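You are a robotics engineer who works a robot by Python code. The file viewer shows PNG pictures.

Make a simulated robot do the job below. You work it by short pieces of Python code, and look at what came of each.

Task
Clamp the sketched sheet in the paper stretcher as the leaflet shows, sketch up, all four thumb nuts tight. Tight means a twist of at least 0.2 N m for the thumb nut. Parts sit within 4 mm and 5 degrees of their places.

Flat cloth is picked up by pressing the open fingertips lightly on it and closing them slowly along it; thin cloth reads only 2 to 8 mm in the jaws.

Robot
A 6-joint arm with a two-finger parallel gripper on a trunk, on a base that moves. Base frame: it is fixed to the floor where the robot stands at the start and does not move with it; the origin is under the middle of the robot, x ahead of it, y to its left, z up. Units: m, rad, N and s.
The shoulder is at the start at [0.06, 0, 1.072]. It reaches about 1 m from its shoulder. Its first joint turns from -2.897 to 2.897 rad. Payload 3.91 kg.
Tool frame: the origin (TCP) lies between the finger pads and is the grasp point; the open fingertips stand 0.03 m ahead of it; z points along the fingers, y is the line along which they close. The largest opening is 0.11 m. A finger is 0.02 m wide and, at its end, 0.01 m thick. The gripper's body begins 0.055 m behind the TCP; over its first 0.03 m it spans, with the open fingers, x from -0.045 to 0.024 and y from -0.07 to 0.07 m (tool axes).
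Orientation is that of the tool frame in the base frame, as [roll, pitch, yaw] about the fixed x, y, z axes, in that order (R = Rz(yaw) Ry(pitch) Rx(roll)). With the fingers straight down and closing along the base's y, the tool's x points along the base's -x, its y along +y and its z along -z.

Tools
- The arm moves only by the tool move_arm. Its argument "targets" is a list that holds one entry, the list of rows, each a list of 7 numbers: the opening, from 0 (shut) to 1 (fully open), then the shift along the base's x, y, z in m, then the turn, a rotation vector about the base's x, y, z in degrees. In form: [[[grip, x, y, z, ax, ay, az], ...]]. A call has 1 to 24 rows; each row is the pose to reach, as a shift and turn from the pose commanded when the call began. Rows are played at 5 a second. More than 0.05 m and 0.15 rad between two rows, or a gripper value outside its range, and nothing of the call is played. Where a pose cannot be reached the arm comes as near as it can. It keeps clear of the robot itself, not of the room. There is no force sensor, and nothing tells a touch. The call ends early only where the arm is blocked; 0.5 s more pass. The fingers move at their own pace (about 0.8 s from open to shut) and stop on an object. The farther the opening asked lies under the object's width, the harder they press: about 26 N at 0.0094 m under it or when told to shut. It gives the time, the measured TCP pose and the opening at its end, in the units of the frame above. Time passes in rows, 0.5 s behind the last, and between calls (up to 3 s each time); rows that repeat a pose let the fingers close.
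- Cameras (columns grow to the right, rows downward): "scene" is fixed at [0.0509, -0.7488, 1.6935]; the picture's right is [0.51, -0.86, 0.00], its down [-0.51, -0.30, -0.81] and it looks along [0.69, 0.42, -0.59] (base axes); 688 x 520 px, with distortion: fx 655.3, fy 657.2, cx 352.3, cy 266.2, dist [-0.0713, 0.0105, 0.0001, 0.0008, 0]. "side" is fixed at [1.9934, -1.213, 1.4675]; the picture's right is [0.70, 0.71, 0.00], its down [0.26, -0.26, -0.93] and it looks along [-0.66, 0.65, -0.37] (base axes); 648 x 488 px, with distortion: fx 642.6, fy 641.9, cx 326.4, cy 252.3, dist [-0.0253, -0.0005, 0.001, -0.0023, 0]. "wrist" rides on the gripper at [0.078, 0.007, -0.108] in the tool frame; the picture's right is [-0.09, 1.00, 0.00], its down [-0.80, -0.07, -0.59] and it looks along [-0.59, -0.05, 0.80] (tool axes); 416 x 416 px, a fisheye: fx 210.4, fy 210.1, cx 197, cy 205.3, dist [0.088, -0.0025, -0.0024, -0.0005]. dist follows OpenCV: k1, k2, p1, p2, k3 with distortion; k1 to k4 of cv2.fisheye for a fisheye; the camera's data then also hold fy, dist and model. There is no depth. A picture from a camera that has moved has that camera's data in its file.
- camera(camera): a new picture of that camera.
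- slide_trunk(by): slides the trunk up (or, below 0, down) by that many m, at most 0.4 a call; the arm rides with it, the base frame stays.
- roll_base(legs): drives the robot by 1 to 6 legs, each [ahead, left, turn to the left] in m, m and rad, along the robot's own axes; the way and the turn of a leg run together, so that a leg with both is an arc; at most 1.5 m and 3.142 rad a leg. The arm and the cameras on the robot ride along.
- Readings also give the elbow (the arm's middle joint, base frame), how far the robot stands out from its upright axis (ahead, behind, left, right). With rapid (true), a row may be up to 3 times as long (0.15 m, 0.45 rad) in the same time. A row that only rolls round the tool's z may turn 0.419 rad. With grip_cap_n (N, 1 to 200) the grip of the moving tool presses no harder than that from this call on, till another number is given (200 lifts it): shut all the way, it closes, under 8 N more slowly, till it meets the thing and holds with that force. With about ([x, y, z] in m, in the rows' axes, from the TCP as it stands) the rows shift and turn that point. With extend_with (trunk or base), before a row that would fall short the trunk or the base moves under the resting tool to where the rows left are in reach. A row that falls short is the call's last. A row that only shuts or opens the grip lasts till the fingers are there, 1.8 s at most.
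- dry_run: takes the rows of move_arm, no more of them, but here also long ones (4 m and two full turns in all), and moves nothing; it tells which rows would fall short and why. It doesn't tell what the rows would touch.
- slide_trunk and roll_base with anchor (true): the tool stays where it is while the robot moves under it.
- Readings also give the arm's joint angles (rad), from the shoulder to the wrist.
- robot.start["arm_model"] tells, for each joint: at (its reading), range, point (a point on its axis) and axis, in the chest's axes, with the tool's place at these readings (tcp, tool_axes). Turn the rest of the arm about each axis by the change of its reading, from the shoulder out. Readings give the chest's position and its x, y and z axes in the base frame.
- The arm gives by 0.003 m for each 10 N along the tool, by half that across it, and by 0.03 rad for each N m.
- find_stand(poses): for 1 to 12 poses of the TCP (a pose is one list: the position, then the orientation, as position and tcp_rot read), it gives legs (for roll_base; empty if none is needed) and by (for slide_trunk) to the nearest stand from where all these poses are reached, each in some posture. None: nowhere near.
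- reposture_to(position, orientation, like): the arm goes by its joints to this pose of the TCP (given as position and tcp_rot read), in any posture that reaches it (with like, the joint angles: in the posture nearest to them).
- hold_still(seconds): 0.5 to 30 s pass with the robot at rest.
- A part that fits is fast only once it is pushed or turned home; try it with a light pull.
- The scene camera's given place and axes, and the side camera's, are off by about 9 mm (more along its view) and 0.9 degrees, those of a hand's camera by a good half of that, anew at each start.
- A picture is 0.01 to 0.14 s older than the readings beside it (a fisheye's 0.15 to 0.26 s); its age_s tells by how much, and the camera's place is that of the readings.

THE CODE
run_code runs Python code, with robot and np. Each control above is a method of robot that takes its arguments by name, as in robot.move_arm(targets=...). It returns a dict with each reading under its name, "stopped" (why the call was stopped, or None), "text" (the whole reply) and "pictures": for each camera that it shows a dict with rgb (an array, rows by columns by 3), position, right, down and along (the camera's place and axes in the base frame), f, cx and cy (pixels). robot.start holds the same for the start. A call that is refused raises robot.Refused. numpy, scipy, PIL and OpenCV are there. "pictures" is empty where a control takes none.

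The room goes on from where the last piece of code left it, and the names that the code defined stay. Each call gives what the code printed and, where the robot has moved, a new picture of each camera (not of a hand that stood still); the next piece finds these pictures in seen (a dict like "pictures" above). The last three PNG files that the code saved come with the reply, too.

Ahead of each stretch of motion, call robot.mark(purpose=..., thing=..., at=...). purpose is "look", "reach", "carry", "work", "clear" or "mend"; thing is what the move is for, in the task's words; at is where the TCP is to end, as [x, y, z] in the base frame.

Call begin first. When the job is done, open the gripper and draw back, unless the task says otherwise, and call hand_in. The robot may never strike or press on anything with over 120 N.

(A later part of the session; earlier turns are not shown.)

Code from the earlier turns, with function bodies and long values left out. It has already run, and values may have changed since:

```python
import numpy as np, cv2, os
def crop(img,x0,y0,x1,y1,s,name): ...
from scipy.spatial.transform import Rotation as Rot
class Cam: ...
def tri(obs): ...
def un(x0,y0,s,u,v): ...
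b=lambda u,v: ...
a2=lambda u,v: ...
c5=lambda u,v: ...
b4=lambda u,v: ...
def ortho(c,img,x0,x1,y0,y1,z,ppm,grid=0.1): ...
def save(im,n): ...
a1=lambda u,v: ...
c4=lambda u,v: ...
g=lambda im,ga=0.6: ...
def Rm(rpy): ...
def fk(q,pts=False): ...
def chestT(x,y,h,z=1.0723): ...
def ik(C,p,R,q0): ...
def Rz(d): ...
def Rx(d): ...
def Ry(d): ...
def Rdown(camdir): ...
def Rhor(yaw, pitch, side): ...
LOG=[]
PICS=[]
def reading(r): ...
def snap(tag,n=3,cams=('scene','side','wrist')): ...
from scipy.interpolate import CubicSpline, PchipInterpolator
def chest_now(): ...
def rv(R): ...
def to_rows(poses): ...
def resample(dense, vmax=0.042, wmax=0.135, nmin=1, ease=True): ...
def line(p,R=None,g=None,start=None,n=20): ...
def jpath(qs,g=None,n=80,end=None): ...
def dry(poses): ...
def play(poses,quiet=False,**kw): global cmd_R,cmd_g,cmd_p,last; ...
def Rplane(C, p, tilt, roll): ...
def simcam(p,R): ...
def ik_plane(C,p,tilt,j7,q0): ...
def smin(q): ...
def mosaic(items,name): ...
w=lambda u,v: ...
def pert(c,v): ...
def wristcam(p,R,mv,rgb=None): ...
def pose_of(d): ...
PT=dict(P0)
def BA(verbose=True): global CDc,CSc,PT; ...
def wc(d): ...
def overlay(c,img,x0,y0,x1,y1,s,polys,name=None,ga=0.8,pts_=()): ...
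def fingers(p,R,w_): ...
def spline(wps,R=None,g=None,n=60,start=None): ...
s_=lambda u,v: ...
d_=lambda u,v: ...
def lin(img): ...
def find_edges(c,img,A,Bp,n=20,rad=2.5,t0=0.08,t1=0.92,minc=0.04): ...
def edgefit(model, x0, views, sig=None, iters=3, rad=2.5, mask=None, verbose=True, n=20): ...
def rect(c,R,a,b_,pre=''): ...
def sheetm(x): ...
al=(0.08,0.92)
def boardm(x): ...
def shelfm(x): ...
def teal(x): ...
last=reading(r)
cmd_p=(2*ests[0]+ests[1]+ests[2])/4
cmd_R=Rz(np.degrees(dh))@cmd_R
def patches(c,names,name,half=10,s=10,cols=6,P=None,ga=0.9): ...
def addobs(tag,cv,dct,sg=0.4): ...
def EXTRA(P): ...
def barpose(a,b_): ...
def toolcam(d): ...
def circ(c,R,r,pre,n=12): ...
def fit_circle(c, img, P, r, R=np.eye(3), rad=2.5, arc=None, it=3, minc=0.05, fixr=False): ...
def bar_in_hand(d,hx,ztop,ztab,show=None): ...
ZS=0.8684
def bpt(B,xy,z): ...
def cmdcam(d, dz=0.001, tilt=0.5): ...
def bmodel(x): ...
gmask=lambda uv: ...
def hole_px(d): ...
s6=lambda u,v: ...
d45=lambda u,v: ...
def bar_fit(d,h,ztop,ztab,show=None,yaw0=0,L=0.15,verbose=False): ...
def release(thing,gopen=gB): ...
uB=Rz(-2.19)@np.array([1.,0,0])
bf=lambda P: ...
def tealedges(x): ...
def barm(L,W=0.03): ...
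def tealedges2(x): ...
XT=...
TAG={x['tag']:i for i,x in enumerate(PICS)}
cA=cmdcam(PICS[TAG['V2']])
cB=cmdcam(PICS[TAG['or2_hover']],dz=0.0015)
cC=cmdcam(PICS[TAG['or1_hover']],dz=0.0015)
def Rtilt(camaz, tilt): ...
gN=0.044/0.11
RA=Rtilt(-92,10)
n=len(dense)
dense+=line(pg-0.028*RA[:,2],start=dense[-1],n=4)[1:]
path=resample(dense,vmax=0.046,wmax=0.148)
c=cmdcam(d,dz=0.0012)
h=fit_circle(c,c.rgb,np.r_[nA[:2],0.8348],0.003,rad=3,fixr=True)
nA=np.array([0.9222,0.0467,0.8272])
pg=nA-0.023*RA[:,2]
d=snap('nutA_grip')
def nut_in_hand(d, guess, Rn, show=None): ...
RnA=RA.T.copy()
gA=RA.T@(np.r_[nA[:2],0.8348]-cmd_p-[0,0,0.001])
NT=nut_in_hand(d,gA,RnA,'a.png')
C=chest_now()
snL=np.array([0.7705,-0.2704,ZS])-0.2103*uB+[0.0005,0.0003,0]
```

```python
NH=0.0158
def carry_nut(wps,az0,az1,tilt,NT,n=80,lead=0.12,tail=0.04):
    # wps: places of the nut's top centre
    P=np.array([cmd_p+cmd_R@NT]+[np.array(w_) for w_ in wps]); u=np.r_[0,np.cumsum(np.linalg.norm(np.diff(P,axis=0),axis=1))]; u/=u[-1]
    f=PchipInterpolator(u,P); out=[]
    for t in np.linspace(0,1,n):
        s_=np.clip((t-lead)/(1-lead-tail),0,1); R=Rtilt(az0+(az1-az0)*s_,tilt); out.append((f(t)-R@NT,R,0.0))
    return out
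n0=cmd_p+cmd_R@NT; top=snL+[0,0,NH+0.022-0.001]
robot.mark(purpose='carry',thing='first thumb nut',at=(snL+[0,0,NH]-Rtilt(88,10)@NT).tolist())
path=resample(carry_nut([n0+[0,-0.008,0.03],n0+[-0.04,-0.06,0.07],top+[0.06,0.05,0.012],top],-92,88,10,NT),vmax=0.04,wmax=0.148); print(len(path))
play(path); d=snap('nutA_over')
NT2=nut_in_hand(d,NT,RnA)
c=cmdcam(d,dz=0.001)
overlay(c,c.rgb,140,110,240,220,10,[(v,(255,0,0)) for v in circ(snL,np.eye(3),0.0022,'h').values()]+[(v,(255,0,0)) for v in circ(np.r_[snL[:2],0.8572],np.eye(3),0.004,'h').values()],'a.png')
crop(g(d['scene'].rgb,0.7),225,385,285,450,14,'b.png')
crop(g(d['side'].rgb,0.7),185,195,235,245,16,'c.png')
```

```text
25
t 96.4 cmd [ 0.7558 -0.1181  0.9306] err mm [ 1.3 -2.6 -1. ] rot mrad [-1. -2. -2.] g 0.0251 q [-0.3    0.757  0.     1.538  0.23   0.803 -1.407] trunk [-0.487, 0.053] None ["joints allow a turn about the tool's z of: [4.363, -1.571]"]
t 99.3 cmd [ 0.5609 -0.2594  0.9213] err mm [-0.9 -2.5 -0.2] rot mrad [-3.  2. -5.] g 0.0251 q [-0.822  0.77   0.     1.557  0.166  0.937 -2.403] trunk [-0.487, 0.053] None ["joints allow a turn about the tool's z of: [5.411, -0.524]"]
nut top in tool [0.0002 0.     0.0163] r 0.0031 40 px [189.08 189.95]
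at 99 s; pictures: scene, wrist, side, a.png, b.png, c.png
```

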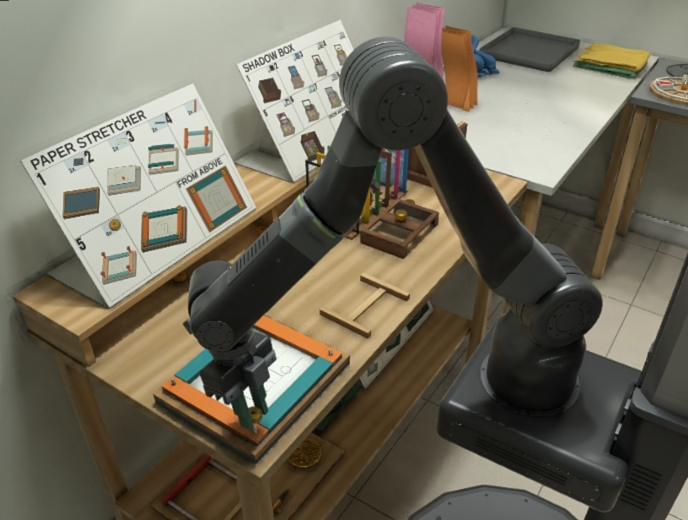

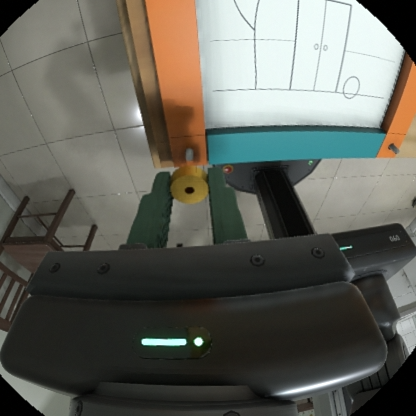

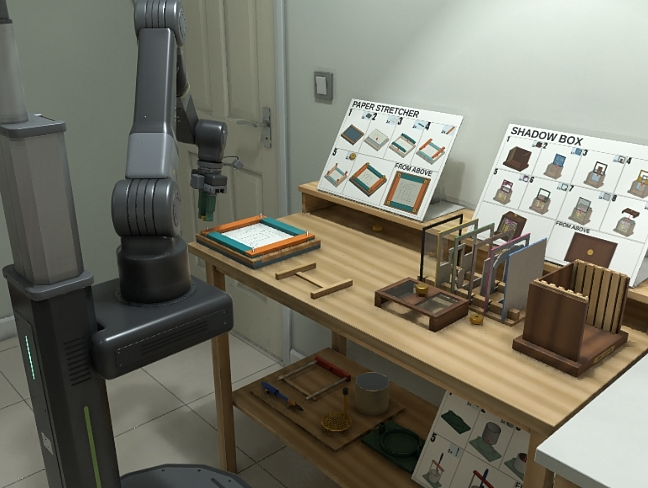

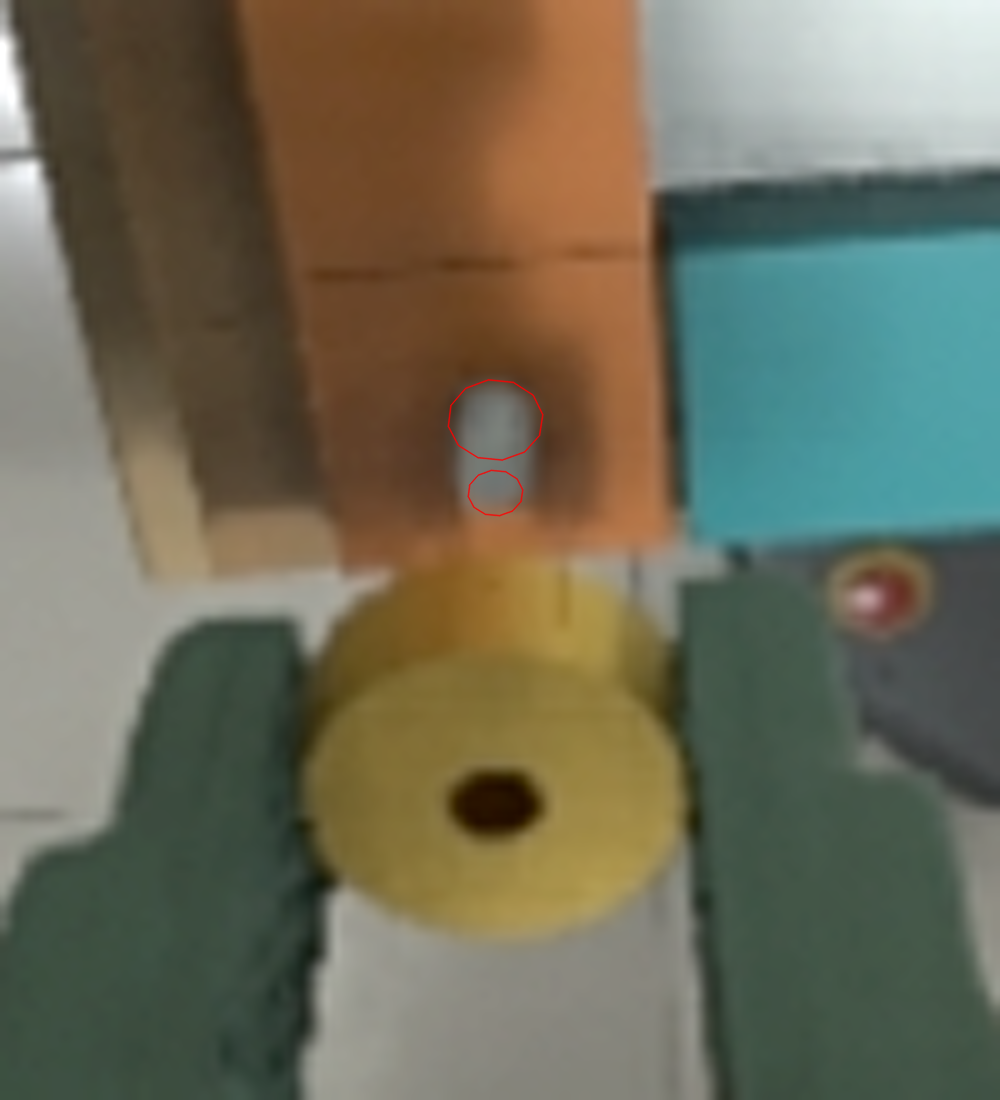

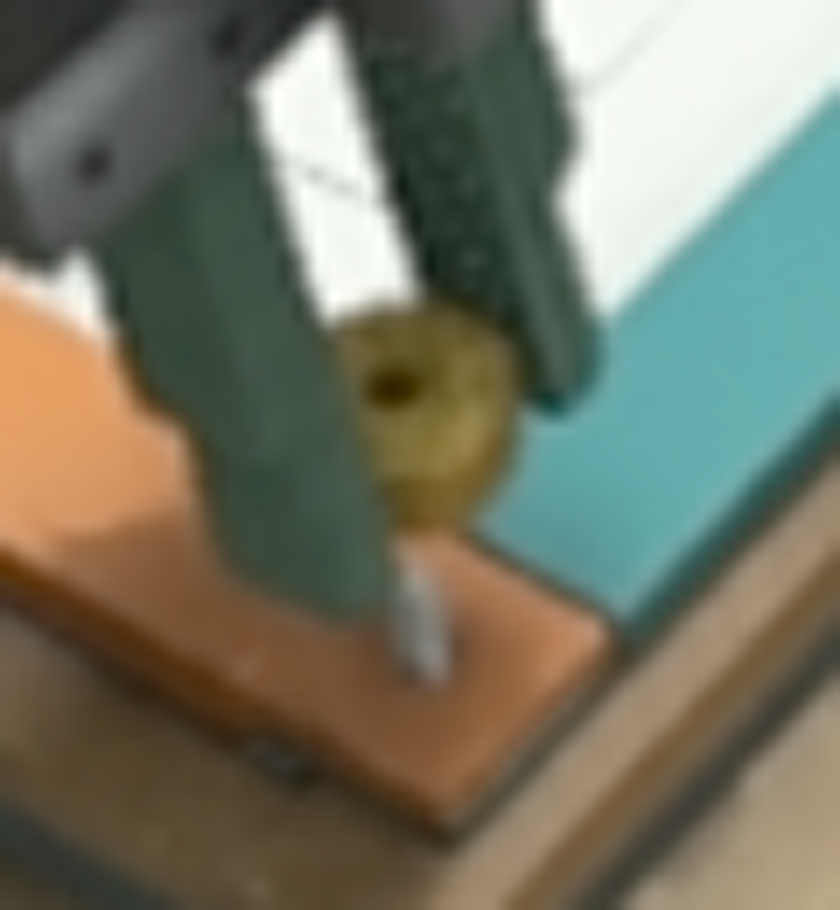

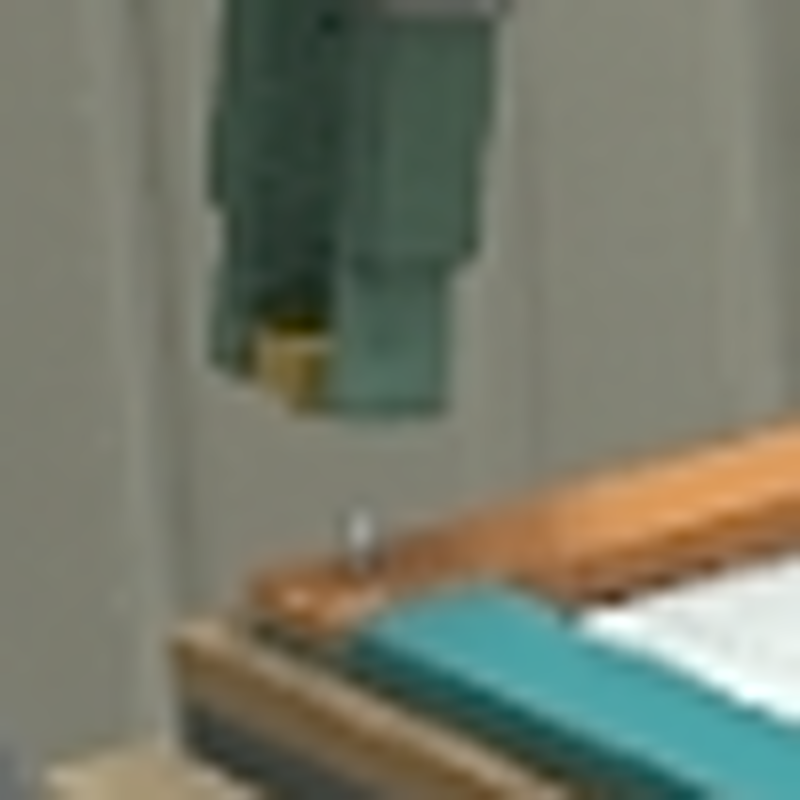

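```python
nt=cmd_p+cmd_R@NT+[0,0,0.001]
a=CSc.onz(un(225,385,14,391,386),nt[2])[0]; s1=CSc.onz(un(225,385,14,414,580),ZS)[0]; s2=CSc.onz(un(225,385,14,427,668),0.8572)[0]
print(nt.round(4),a.round(4),s1.round(4),s2.round(4),PT['stud_nL_top'].round(4))
lat=np.array([0.69,-0.72,0]); print('lateral mm',(s1-a)@lat*1e3,(s2-a)@lat*1e3,(PT['stud_nL_top']-a)@lat*1e3)
im=d['wrist'].rgb.astype(float); blue=im[...,2]-0.3*im[...,0]
print(np.round(blue[145:166,183:196]).astype(int))
print(c.proj([snL,np.r_[snL[:2],0.8572]]))
```

```text
[ 0.5609 -0.2621  0.9062] [ 0.5595 -0.2656  0.9062] [ 0.562  -0.2626  0.8684] [ 0.5595 -0.2653  0.8572] [ 0.5612 -0.2631  0.8684]
lateral mm -0.36037057473051193 -0.23525521246501202 -0.5672487724843235
[[-2 -2 -3 -5 -7 -6 -6 -7 -6 -4 -3 -3 -3]
 [-2 -3 -4 -7 -6 -5 -4 -4 -5 -5 -3 -3 -2]
 [-2 -2 -1 -3  0  2  3  3  0 -2 -2 -3 -3]
 [ 0  0  5 10 17 24 27 23 12  4  1  0 -1]
 [ 0  4  8 24 38 47 50 48 38 21  7  0  0]
 [ 1  3  9 34 51 58 64 63 53 35 15  3  1]
 [ 2  6 16 41 55 63 69 68 56 43 19  4  2]
 [ 3  8 20 47 60 66 70 69 58 47 21  5  3]
 [ 3  8 22 52 63 69 71 70 62 49 22  4  1]
 [ 5 10 23 52 65 69 70 67 59 48 23  5  2]
 [ 5  9 24 52 65 67 68 66 58 49 24  6  3]
 [ 5  9 26 53 65 67 66 66 60 47 24  8  5]
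 [ 4  9 26 54 65 68 66 66 59 45 23  9  7]
 [ 3  8 21 51 63 65 65 65 58 42 22  8  7]
 [ 4  4 12 43 55 58 59 56 46 31 15  6  6]
 [ 2  4  6 29 41 42 40 36 25 16  8  3  4]
 [ 4  3  0 11 19 22 20 19 16 13  5  2  4]
 [ 3  2 -1  2  8  8  6  4  4  4  2  1  4]
 [ 2  2  1  0  2  1  0  1  0  1  1  4  7]
 [ 3  0 -1 -3  0 -1 -2 -2 -2 -1  0  5  7]
 [ 0 -6 -7 -8 -5 -5 -4 -4 -2 -1  5 11 16]]
[[189.04710046 158.82000685]
 [189.0478994  151.54754278]]
at 99 s; pictures: none, as the robot has not moved
```

```python
dq=[x for x in PICS if x['tag']=='nutA_hover'][0]
FR={}
FR['oL']=edgefit(barm(0.214),[0.5638,-0.172,0.8572,np.radians(87.9),0,0],[(CSc,dq['scene'].rgb,{'l':al,'n':(0.2,0.8),'f':al}),(CDc,dq['side'].rgb,{'l':(0.4,0.9),'n':(0.2,0.8),'f':al})],sig=[.003,.003,.003,.02,.002,.0003],rad=1.75)
FR['oR']=edgefit(barm(0.214),[0.7755,-0.18,0.8572,np.radians(87.9),0,0],[(CSc,dq['scene'].rgb,{'l':al,'n':(0.2,0.8),'f':(0.2,0.8),'r':al}),(CDc,dq['side'].rgb,{'l':al,'n':al,'f':(0.2,0.8)})],sig=[.003,.003,.003,.02,.002,.0003],rad=1.75)
for k,v in FR.items(): print(k,v[:3].round(4),np.degrees(v[3:5]).round(2),v[5].round(4))
FR['tF']=XT['far']; FR['tN']=XT['near']
FE={}
for k,L in (('oL',0.214),('oR',0.214),('tF',0.178),('tN',0.178)):
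    v=FR[k].copy(); v[2]=0.8571; v[4]=0; v[5]=0
    for e,seg in barm(L)(v).items(): FE[k+e]=seg
def frame_pose(d,edges,show=None,sig=(.002,.002,.002,.003,.003,.003)):
    # the frame's shift and turn as the hand camera sees it (camera placed by the commanded pose)
    c=cmdcam(d,dz=0,tilt=1.0); o=c.pos.copy()
    def m(x):
        R=Rot.from_rotvec(x[3:]).as_matrix(); return {k:tuple(o+R@(P-o)+x[:3] for P in FE[k]) for k in FE}
    x=edgefit(m,np.zeros(6),[(c,c.rgb,edges)],sig=list(sig),mask=gmask,n=24,rad=3,iters=4)
    if show: overlay(c,c.rgb,0,0,416,260,3,[(v,(255,0,0)) for v in m(x).values()],show)
    print('frame shift mm',(x[:3]*1e3).round(1),'mrad',(x[3:]*1e3).round(1))
    R=Rot.from_rotvec(x[3:]).as_matrix(); return lambda P:o+R@(np.array(P)-o)+x[:3]
F=frame_pose(d,{'oLf':(0.05,0.7),'oLn':(0.18,0.7),'oLl':al,'tNn':al,'tNf':al,'oRf':(0.18,0.4),'oRl':al},'a.png')
print(F([0.5613,-0.2637,ZS]).round(4),'nut',(cmd_p+cmd_R@NT).round(4))
p,R=d['cmd']
o1=overlay(CSc,d['scene'].rgb,230,390,280,440,12,fingers(p,R,0.0265),ga=0.6)
o2=overlay(CDc,d['side'].rgb,185,195,235,245,12,fingers(p,R,0.0265),ga=0.6)
save(np.hstack([o1,o2]),'b.png')
```

```text
[(0, 'l', 20, -0.01, 0.06), (0, 'n', 20, 0.0, 0.06), (0, 'f', 20, -0.01, 0.05), (1, 'l', 20, -0.0, 0.04), (1, 'n', 20, -0.05, 0.06), (1, 'f', 19, 0.07, 0.08)]
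[(0, 'l', 20, 0.01, 0.34), (0, 'n', 20, -0.05, 0.55), (0, 'f', 20, 0.04, 0.08), (0, 'r', 20, 0.02, 0.1), (1, 'l', 20, -0.01, 0.09), (1, 'n', 20, -0.0, 0.1), (1, 'f', 20, 0.02, 0.19)]
oL [ 0.564  -0.1722  0.8569] [87.96  0.04] -0.0
oR [ 0.776  -0.1803  0.857 ] [87.96  0.03] 0.0003
[(0, 'oLf', 19, -0.05, 0.25), (0, 'oLn', 19, 0.19, 0.21), (0, 'tNn', 19, -0.04, 0.41), (0, 'tNf', 24, -0.08, 0.16), (0, 'oRf', 24, -0.04, 0.04), (0, 'oRl', 24, -0.13, 0.06)]
frame shift mm [ 0.8  0.7 -1. ] mrad [ 2.6  5.5 -0.6]
[ 0.5613 -0.2626  0.8672] nut [ 0.5609 -0.2621  0.9052]
at 99 s; pictures: a.png, b.png
```

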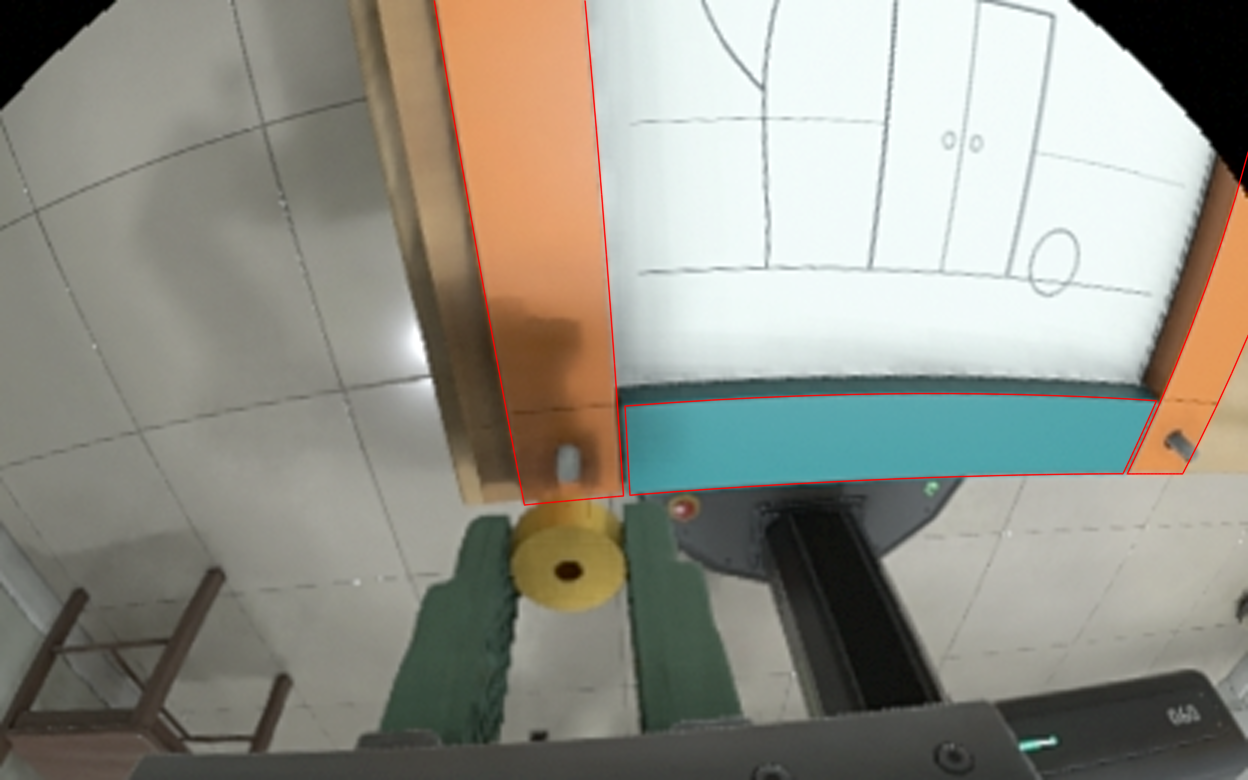

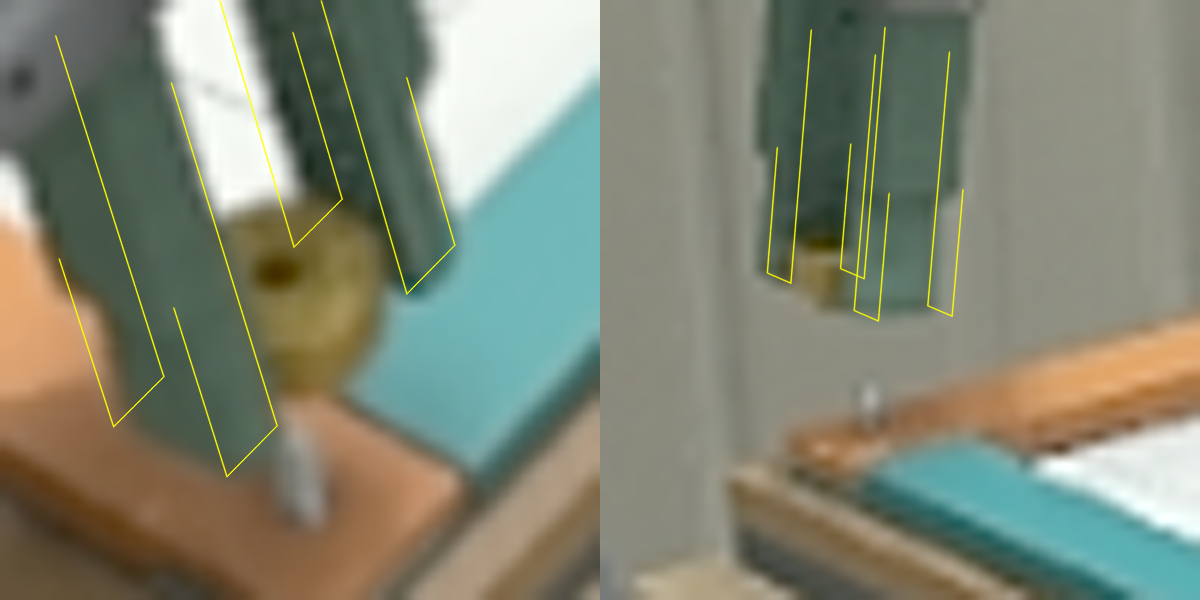

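```python
p1=cmd_p+[0.0006,-0.0001,0]
play([(p1+[0,0,-z],cmd_R,0.0) for z in (0.005,0.012,0.018,0.0215,0.0245)]); d=snap('nutA_on')
NT2=nut_in_hand(d,NT,RnA)
EnL={'oLf':(0.15,0.7),'oLn':(0.2,0.7),'tNn':(0.1,0.92),'tNf':(0.1,0.92),'oRf':(0.18,0.4),'oRl':al}
F=frame_pose(d,EnL,'a.png')
print(F([0.5613,-0.2637,ZS]).round(4),'nut',(cmd_p+cmd_R@NT).round(4))
crop(g(d['scene'].rgb,0.7),225,395,285,450,14,'b.png')
crop(g(d['side'].rgb,0.7),185,205,235,245,16,'c.png')
```

```text
t 100.4 cmd [ 0.5615 -0.2595  0.8968] err mm [ 1.1 -2.   3.5] rot mrad [-3.  2. -5.] g 0.0251 q [-0.819  0.812  0.     1.562  0.171  0.892 -2.416] trunk [-0.487, 0.053] None ["joints allow a turn about the tool's z of: [5.411, -0.524]"]
nut top in tool [ 0.0002 -0.      0.0163] r 0.0031 40 px [189.05 189.93]
[(0, 'oLf', 19, -0.03, 0.13), (0, 'oLn', 20, 0.02, 0.14), (0, 'tNn', 8, -0.06, 0.73), (0, 'oRf', 15, -0.0, 0.05), (0, 'oRl', 17, -0.38, 0.77)]
frame shift mm [-1.  -6.3 -4.9] mrad [-0.6 -1.2 -2.4]
[ 0.5602 -0.27    0.8635] nut [ 0.5615 -0.2622  0.8807]
at 100 s; pictures: scene, wrist, side, a.png, b.png, c.png
```

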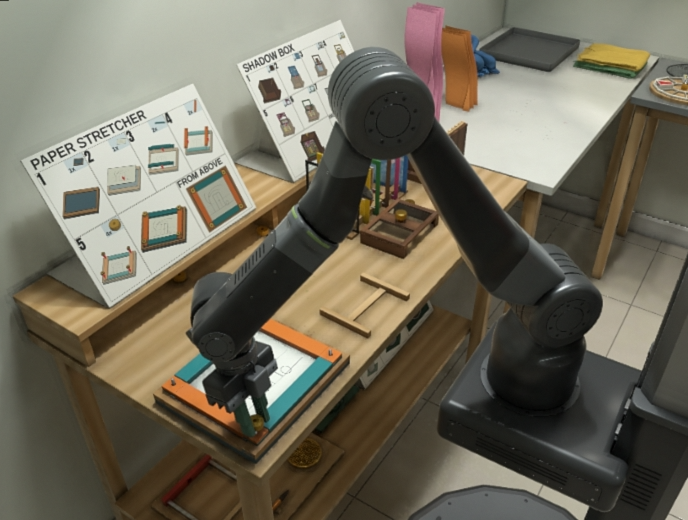

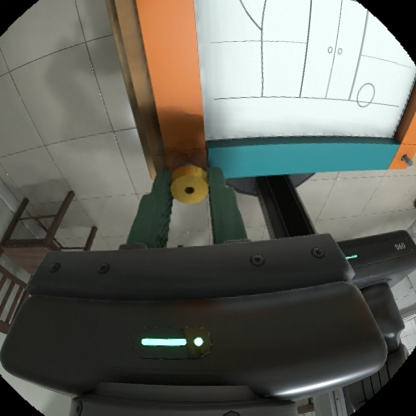

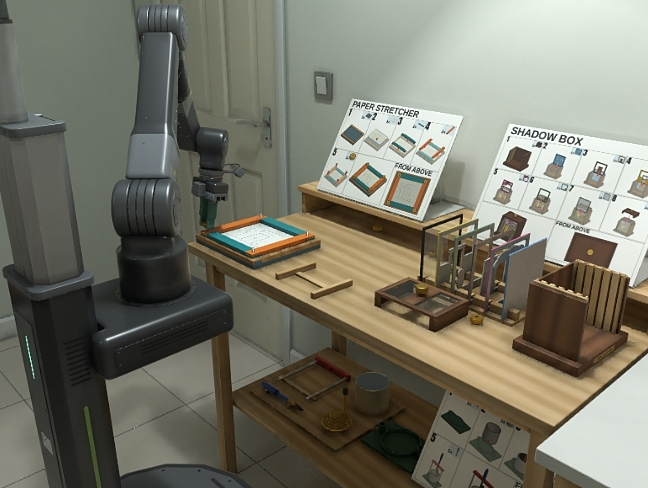

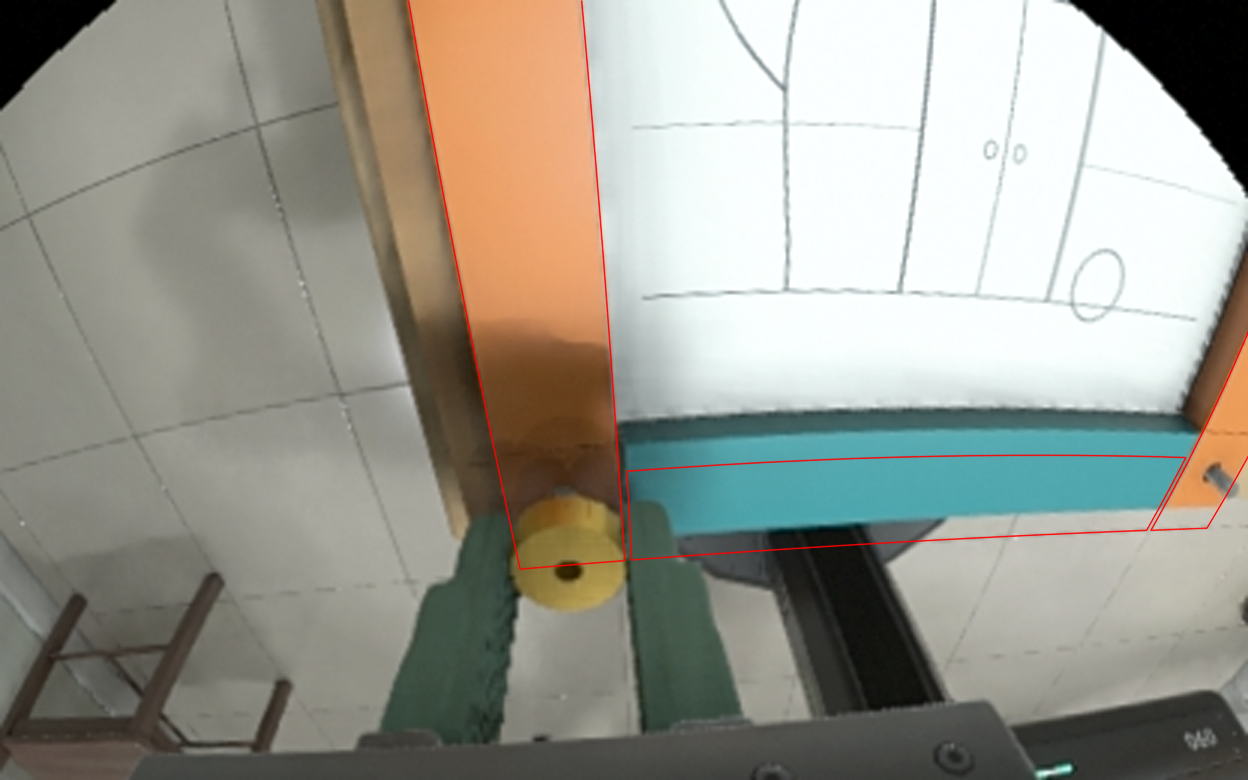

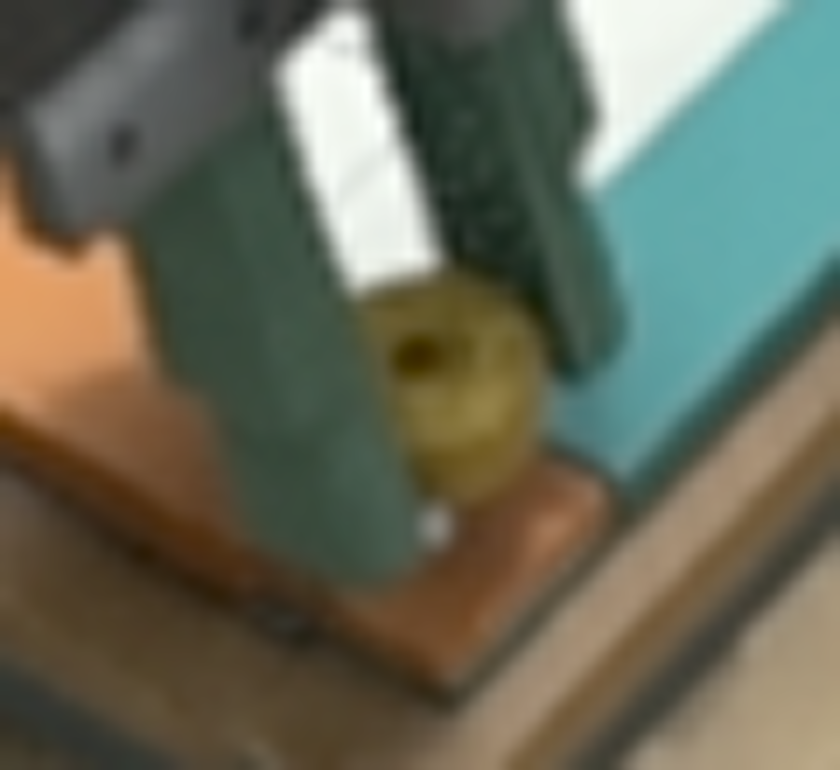

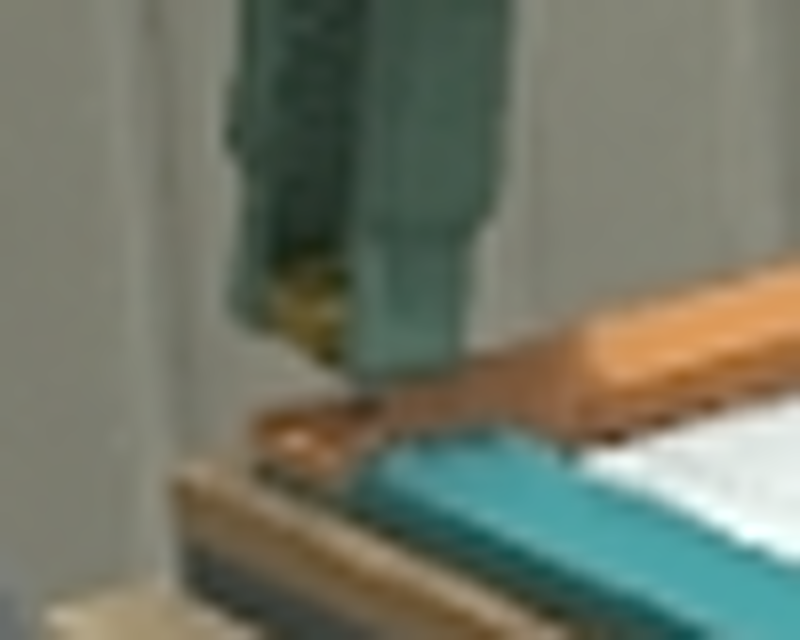

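```python
Cfix=chestT(0.8668,-0.6668,1.557,1.0723)
def fkerr(i=-1):
    p,R,l=LOG[i]; T=Cfix@fk(l['q']); return ((T[:3,3]-p)*1e3).round(1),(rv(T[:3,:3]@R.T)*1e3).round(0)
for i in range(-12,0): print(LOG[i][0].round(4),fkerr(i))
def frame_pose(d,edges,show=None,sig=(.002,.002,.002,.002,.002,.002),x0=(0.0008,0.0007,-0.001,0,0,0),rad=2,tilt=1.0):
    c=cmdcam(d,dz=0,tilt=tilt); o=c.pos.copy()
    def m(x):
        R=Rot.from_rotvec(x[3:]).as_matrix(); return {k:tuple(o+R@(P-o)+x[:3] for P in FE[k]) for k in FE}
    x=edgefit(m,np.array(x0,float),[(c,c.rgb,edges)],sig=list(sig),mask=gmask,n=24,rad=rad,iters=4)
    if show: overlay(c,c.rgb,0,0,416,260,3,[(v,(255,0,0)) for v in m(x).values()],show)
    print('frame shift mm',(x[:3]*1e3).round(1),'mrad',(x[3:]*1e3).round(1))
    R=Rot.from_rotvec(x[3:]).as_matrix(); return lambda P:o+R@(np.array(P)-o)+x[:3]
F=frame_pose(d,EnL,'a.png',x0=(0.0008,0.001,-0.003,0.002,0.005,0))
print(F([0.5613,-0.2637,ZS]).round(4),'nut',(cmd_p+cmd_R@NT).round(4))
```

```text
[ 0.564  -0.1719  0.9088] (array([ 0.5, -3.4,  2.2]), array([1., 5., 1.]))
[ 0.9907 -0.021   0.8836] (array([-0.7, -2.6,  3.7]), array([ 1.,  3., -4.]))
[ 0.9901 -0.0203  0.8484] (array([-1.3, -2.1,  3.3]), array([ 2.,  1., -0.]))
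[ 0.7747 -0.178   0.8945] (array([-0.7, -0.4,  2.2]), array([-2., -1., -6.]))
[ 0.775  -0.1802  0.883 ] (array([-0.8, -0.8,  2.2]), array([-3., -1., -5.]))
[ 0.775  -0.1798  0.8747] (array([-0.8, -1.4,  2.9]), array([-2., -1., -6.]))
[ 0.775  -0.1798  0.9087] (array([-1.2, -0.5,  1.9]), array([-2., -1., -5.]))
[0.9199 0.0379 0.8782] (array([-2.4, -2. ,  1.5]), array([-1., -3., -5.]))
[0.9221 0.0427 0.8499] (array([-1.7, -1.3,  2.9]), array([ -1., -10.,  -0.]))
[ 0.7558 -0.1181  0.9306] (array([-1.1, -3.2, -0.4]), array([ 2., -2., -0.]))
[ 0.5609 -0.2594  0.9213] (array([-1.7, -2.7,  1.2]), array([-2.,  2., -2.]))
[ 0.5615 -0.2595  0.8968] (array([-1. , -1.8,  4.1]), array([-2.,  1., -1.]))
[(0, 'oLf', 19, -0.32, 0.31), (0, 'oLn', 18, 0.15, 0.23), (0, 'tNn', 20, -0.04, 0.12), (0, 'tNf', 24, -0.13, 0.16), (0, 'oRf', 11, -0.11, 0.05), (0, 'oRl', 24, -0.15, 0.05)]
frame shift mm [ 0.   1.2 -3.8] mrad [3.2 5.  3. ]
[ 0.561  -0.2622  0.8643] nut [ 0.5615 -0.2622  0.8807]
at 100 s; pictures: a.png
```

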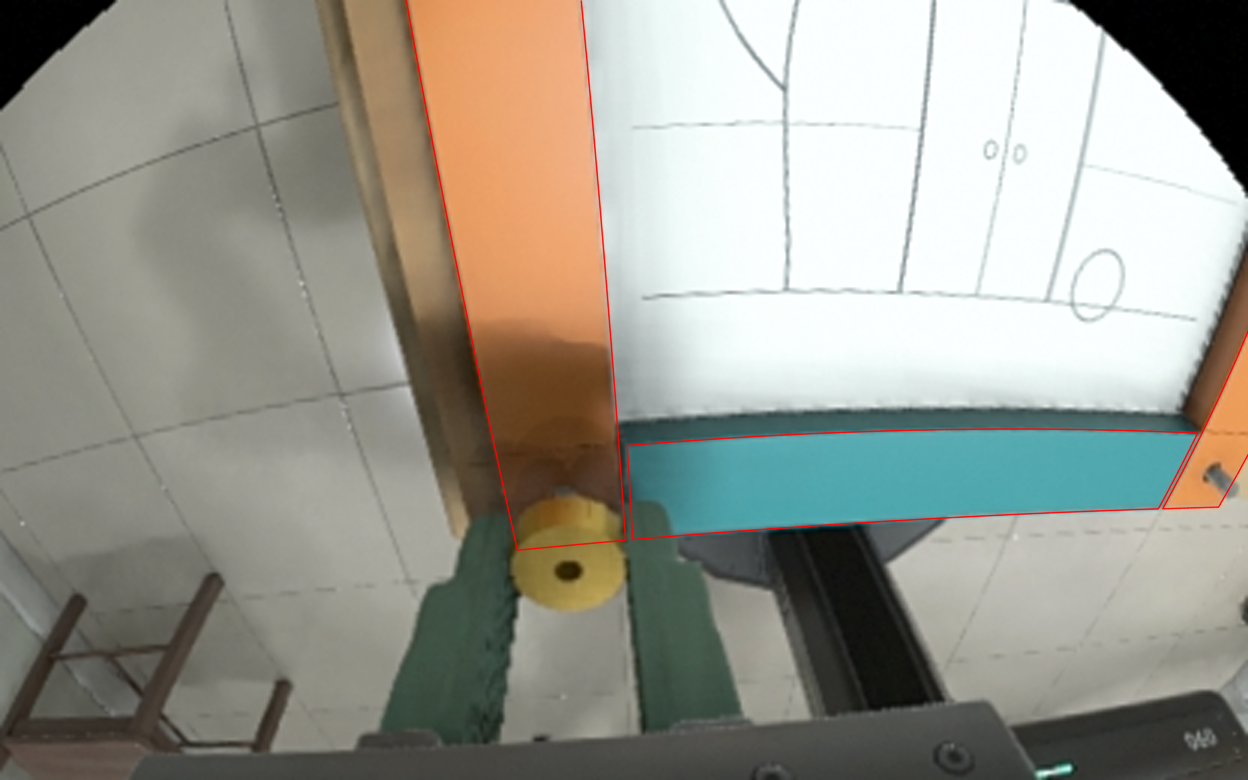

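```python
def cone(n0,az0,az1,tilt,NT,dz=0.0,step=0.148,dxy=(0,0)):
    n=int(np.ceil(abs(np.radians(az1-az0))/step)); out=[]
    for i in range(1,n+1):
        R=Rtilt(az0+(az1-az0)*i/n,tilt); k=min(1,i/4); out.append((n0+[dxy[0]*k,dxy[1]*k,dz*i/n]-R@NT,R,0.0))
    return out
def vis_edges(d):
    return {k:al for k in FE if k[-1] in 'nf' or k in('oLl','oLr','oRl','oRr')}
n0=cmd_p+cmd_R@NT
robot.mark(purpose='work',thing='first thumb nut',at=cmd_p.tolist())
play(cone(n0,88,-92,10,NT,dz=0.0003,dxy=(-0.0003,0))); d=snap('nutA_t1'); print(fkerr())
NT2=nut_in_hand(d,NT,RnA)
crop(g(d['wrist'].rgb,0.7),100,100,280,250,6,'a.png')
crop(g(d['scene'].rgb,0.7),225,395,285,450,14,'b.png')
crop(g(d['side'].rgb,0.7),185,205,235,245,16,'c.png')
```

```text
t 105.2 cmd [ 0.5611 -0.2648  0.8971] err mm [-0.4 -1.5 -0.2] rot mrad [ 2. -4. -6.] g 0.0251 q [-0.948  0.754  0.     1.81  -0.307  0.501  1.239] trunk [-0.487, 0.053] None ["joints allow a turn about the tool's z of: [1.745, -4.189]"]
(array([-0.8, -1.4,  2.6]), array([-0., -4., -6.]))
nut top in tool [ 0.0003 -0.      0.0162] r 0.0031 40 px [188.99 189.85]
at 105 s; pictures: scene, wrist, side, a.png, b.png, c.png
```

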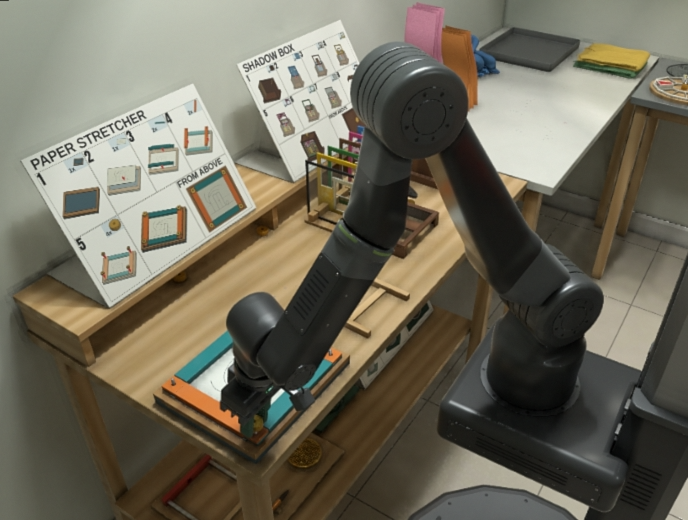

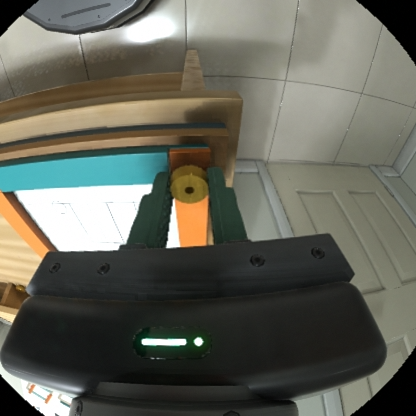

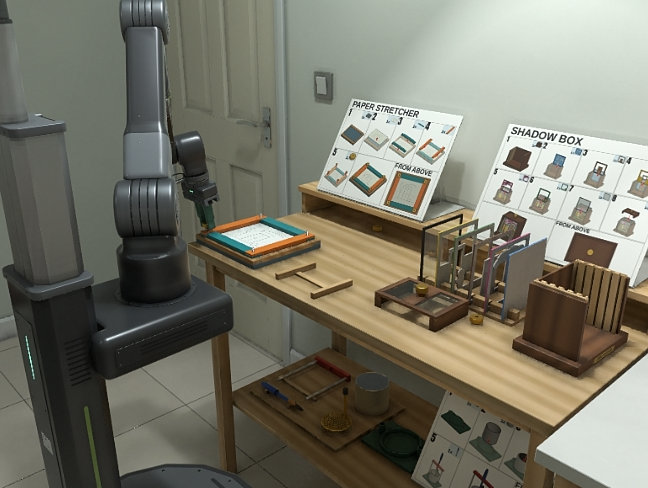

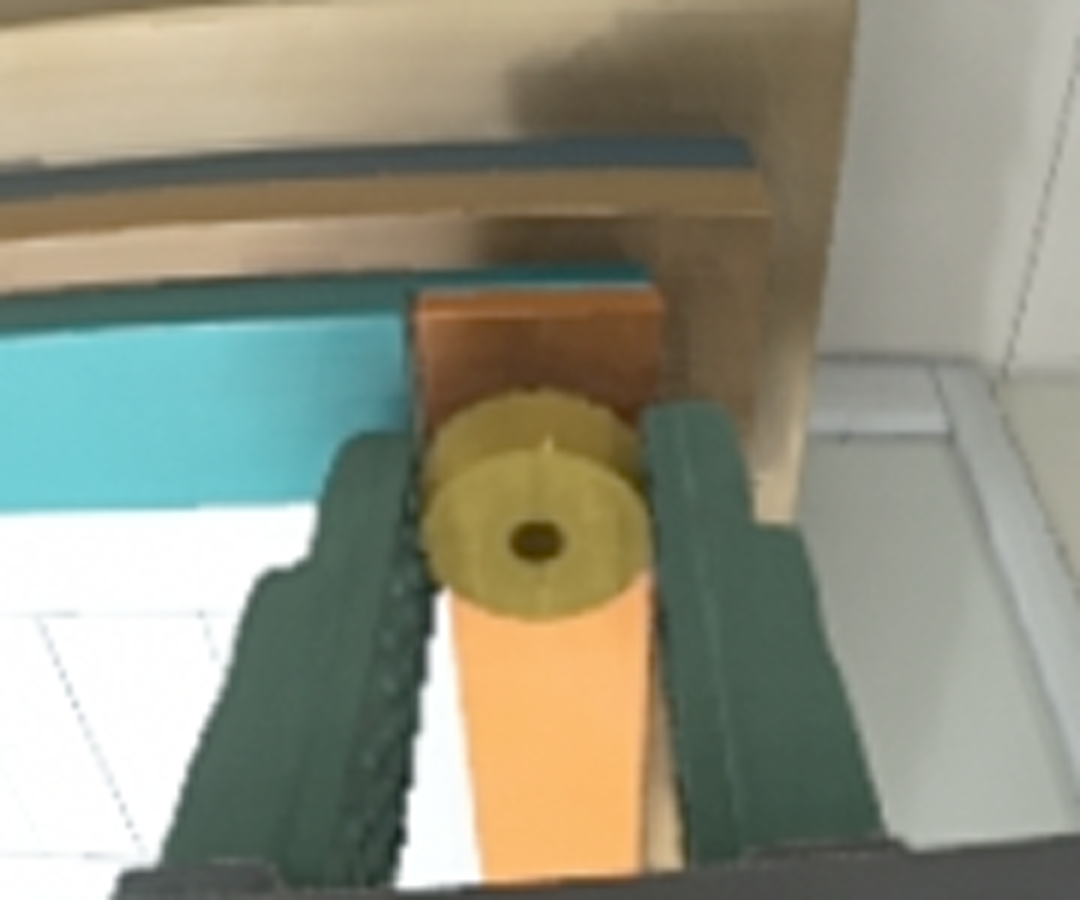

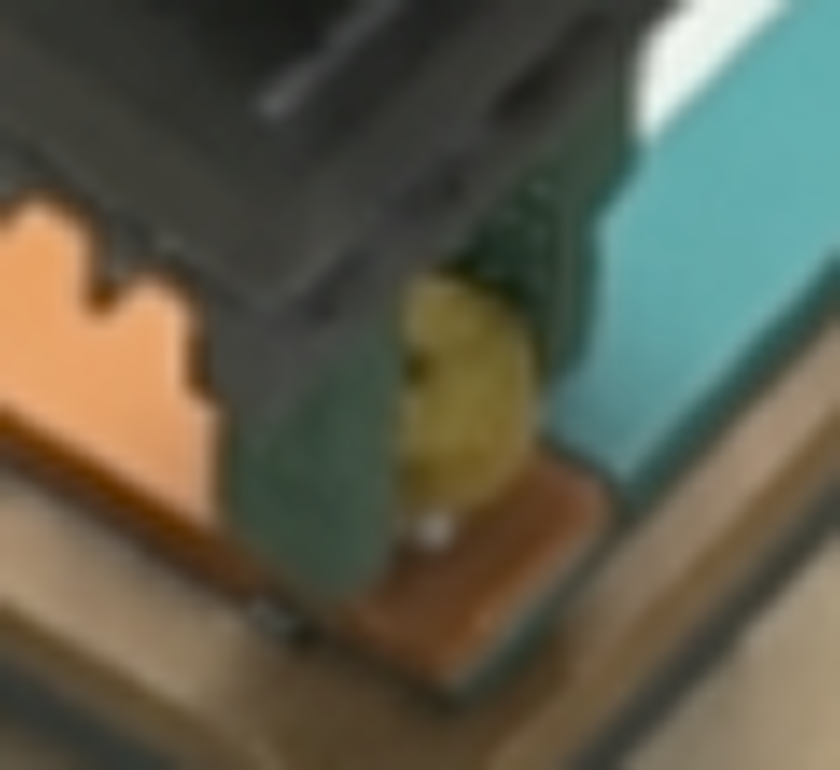

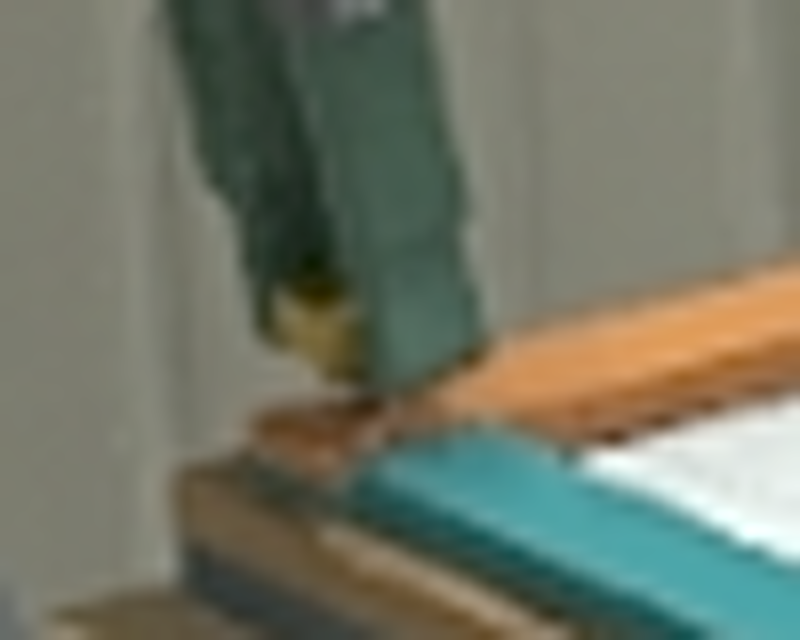

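```python
F=frame_pose(d,{'oLf':(0.25,0.6),'oLn':(0.25,0.6),'oLl':al,'tNn':(0.05,0.92),'tNf':(0.15,0.92),'oRf':(0.18,0.7)},'a.png',x0=(0.0005,0.001,-0.002,0.0,0.0,0),rad=3)
print(F([0.5613,-0.2637,ZS]).round(4),'nut',(cmd_p+cmd_R@NT2).round(4))
```

```text
[(0, 'oLl', 22, 0.1, 0.23), (0, 'tNn', 18, 0.87, 0.91), (0, 'tNf', 21, 0.08, 0.78), (0, 'oRf', 22, -0.01, 0.4)]
frame shift mm [-6.1 -4.1 -3. ] mrad [ 24.3   1.9 -49.4]
[ 0.5597 -0.2657  0.8676] nut [ 0.5612 -0.2623  0.881 ]
at 105 s; pictures: a.png
```

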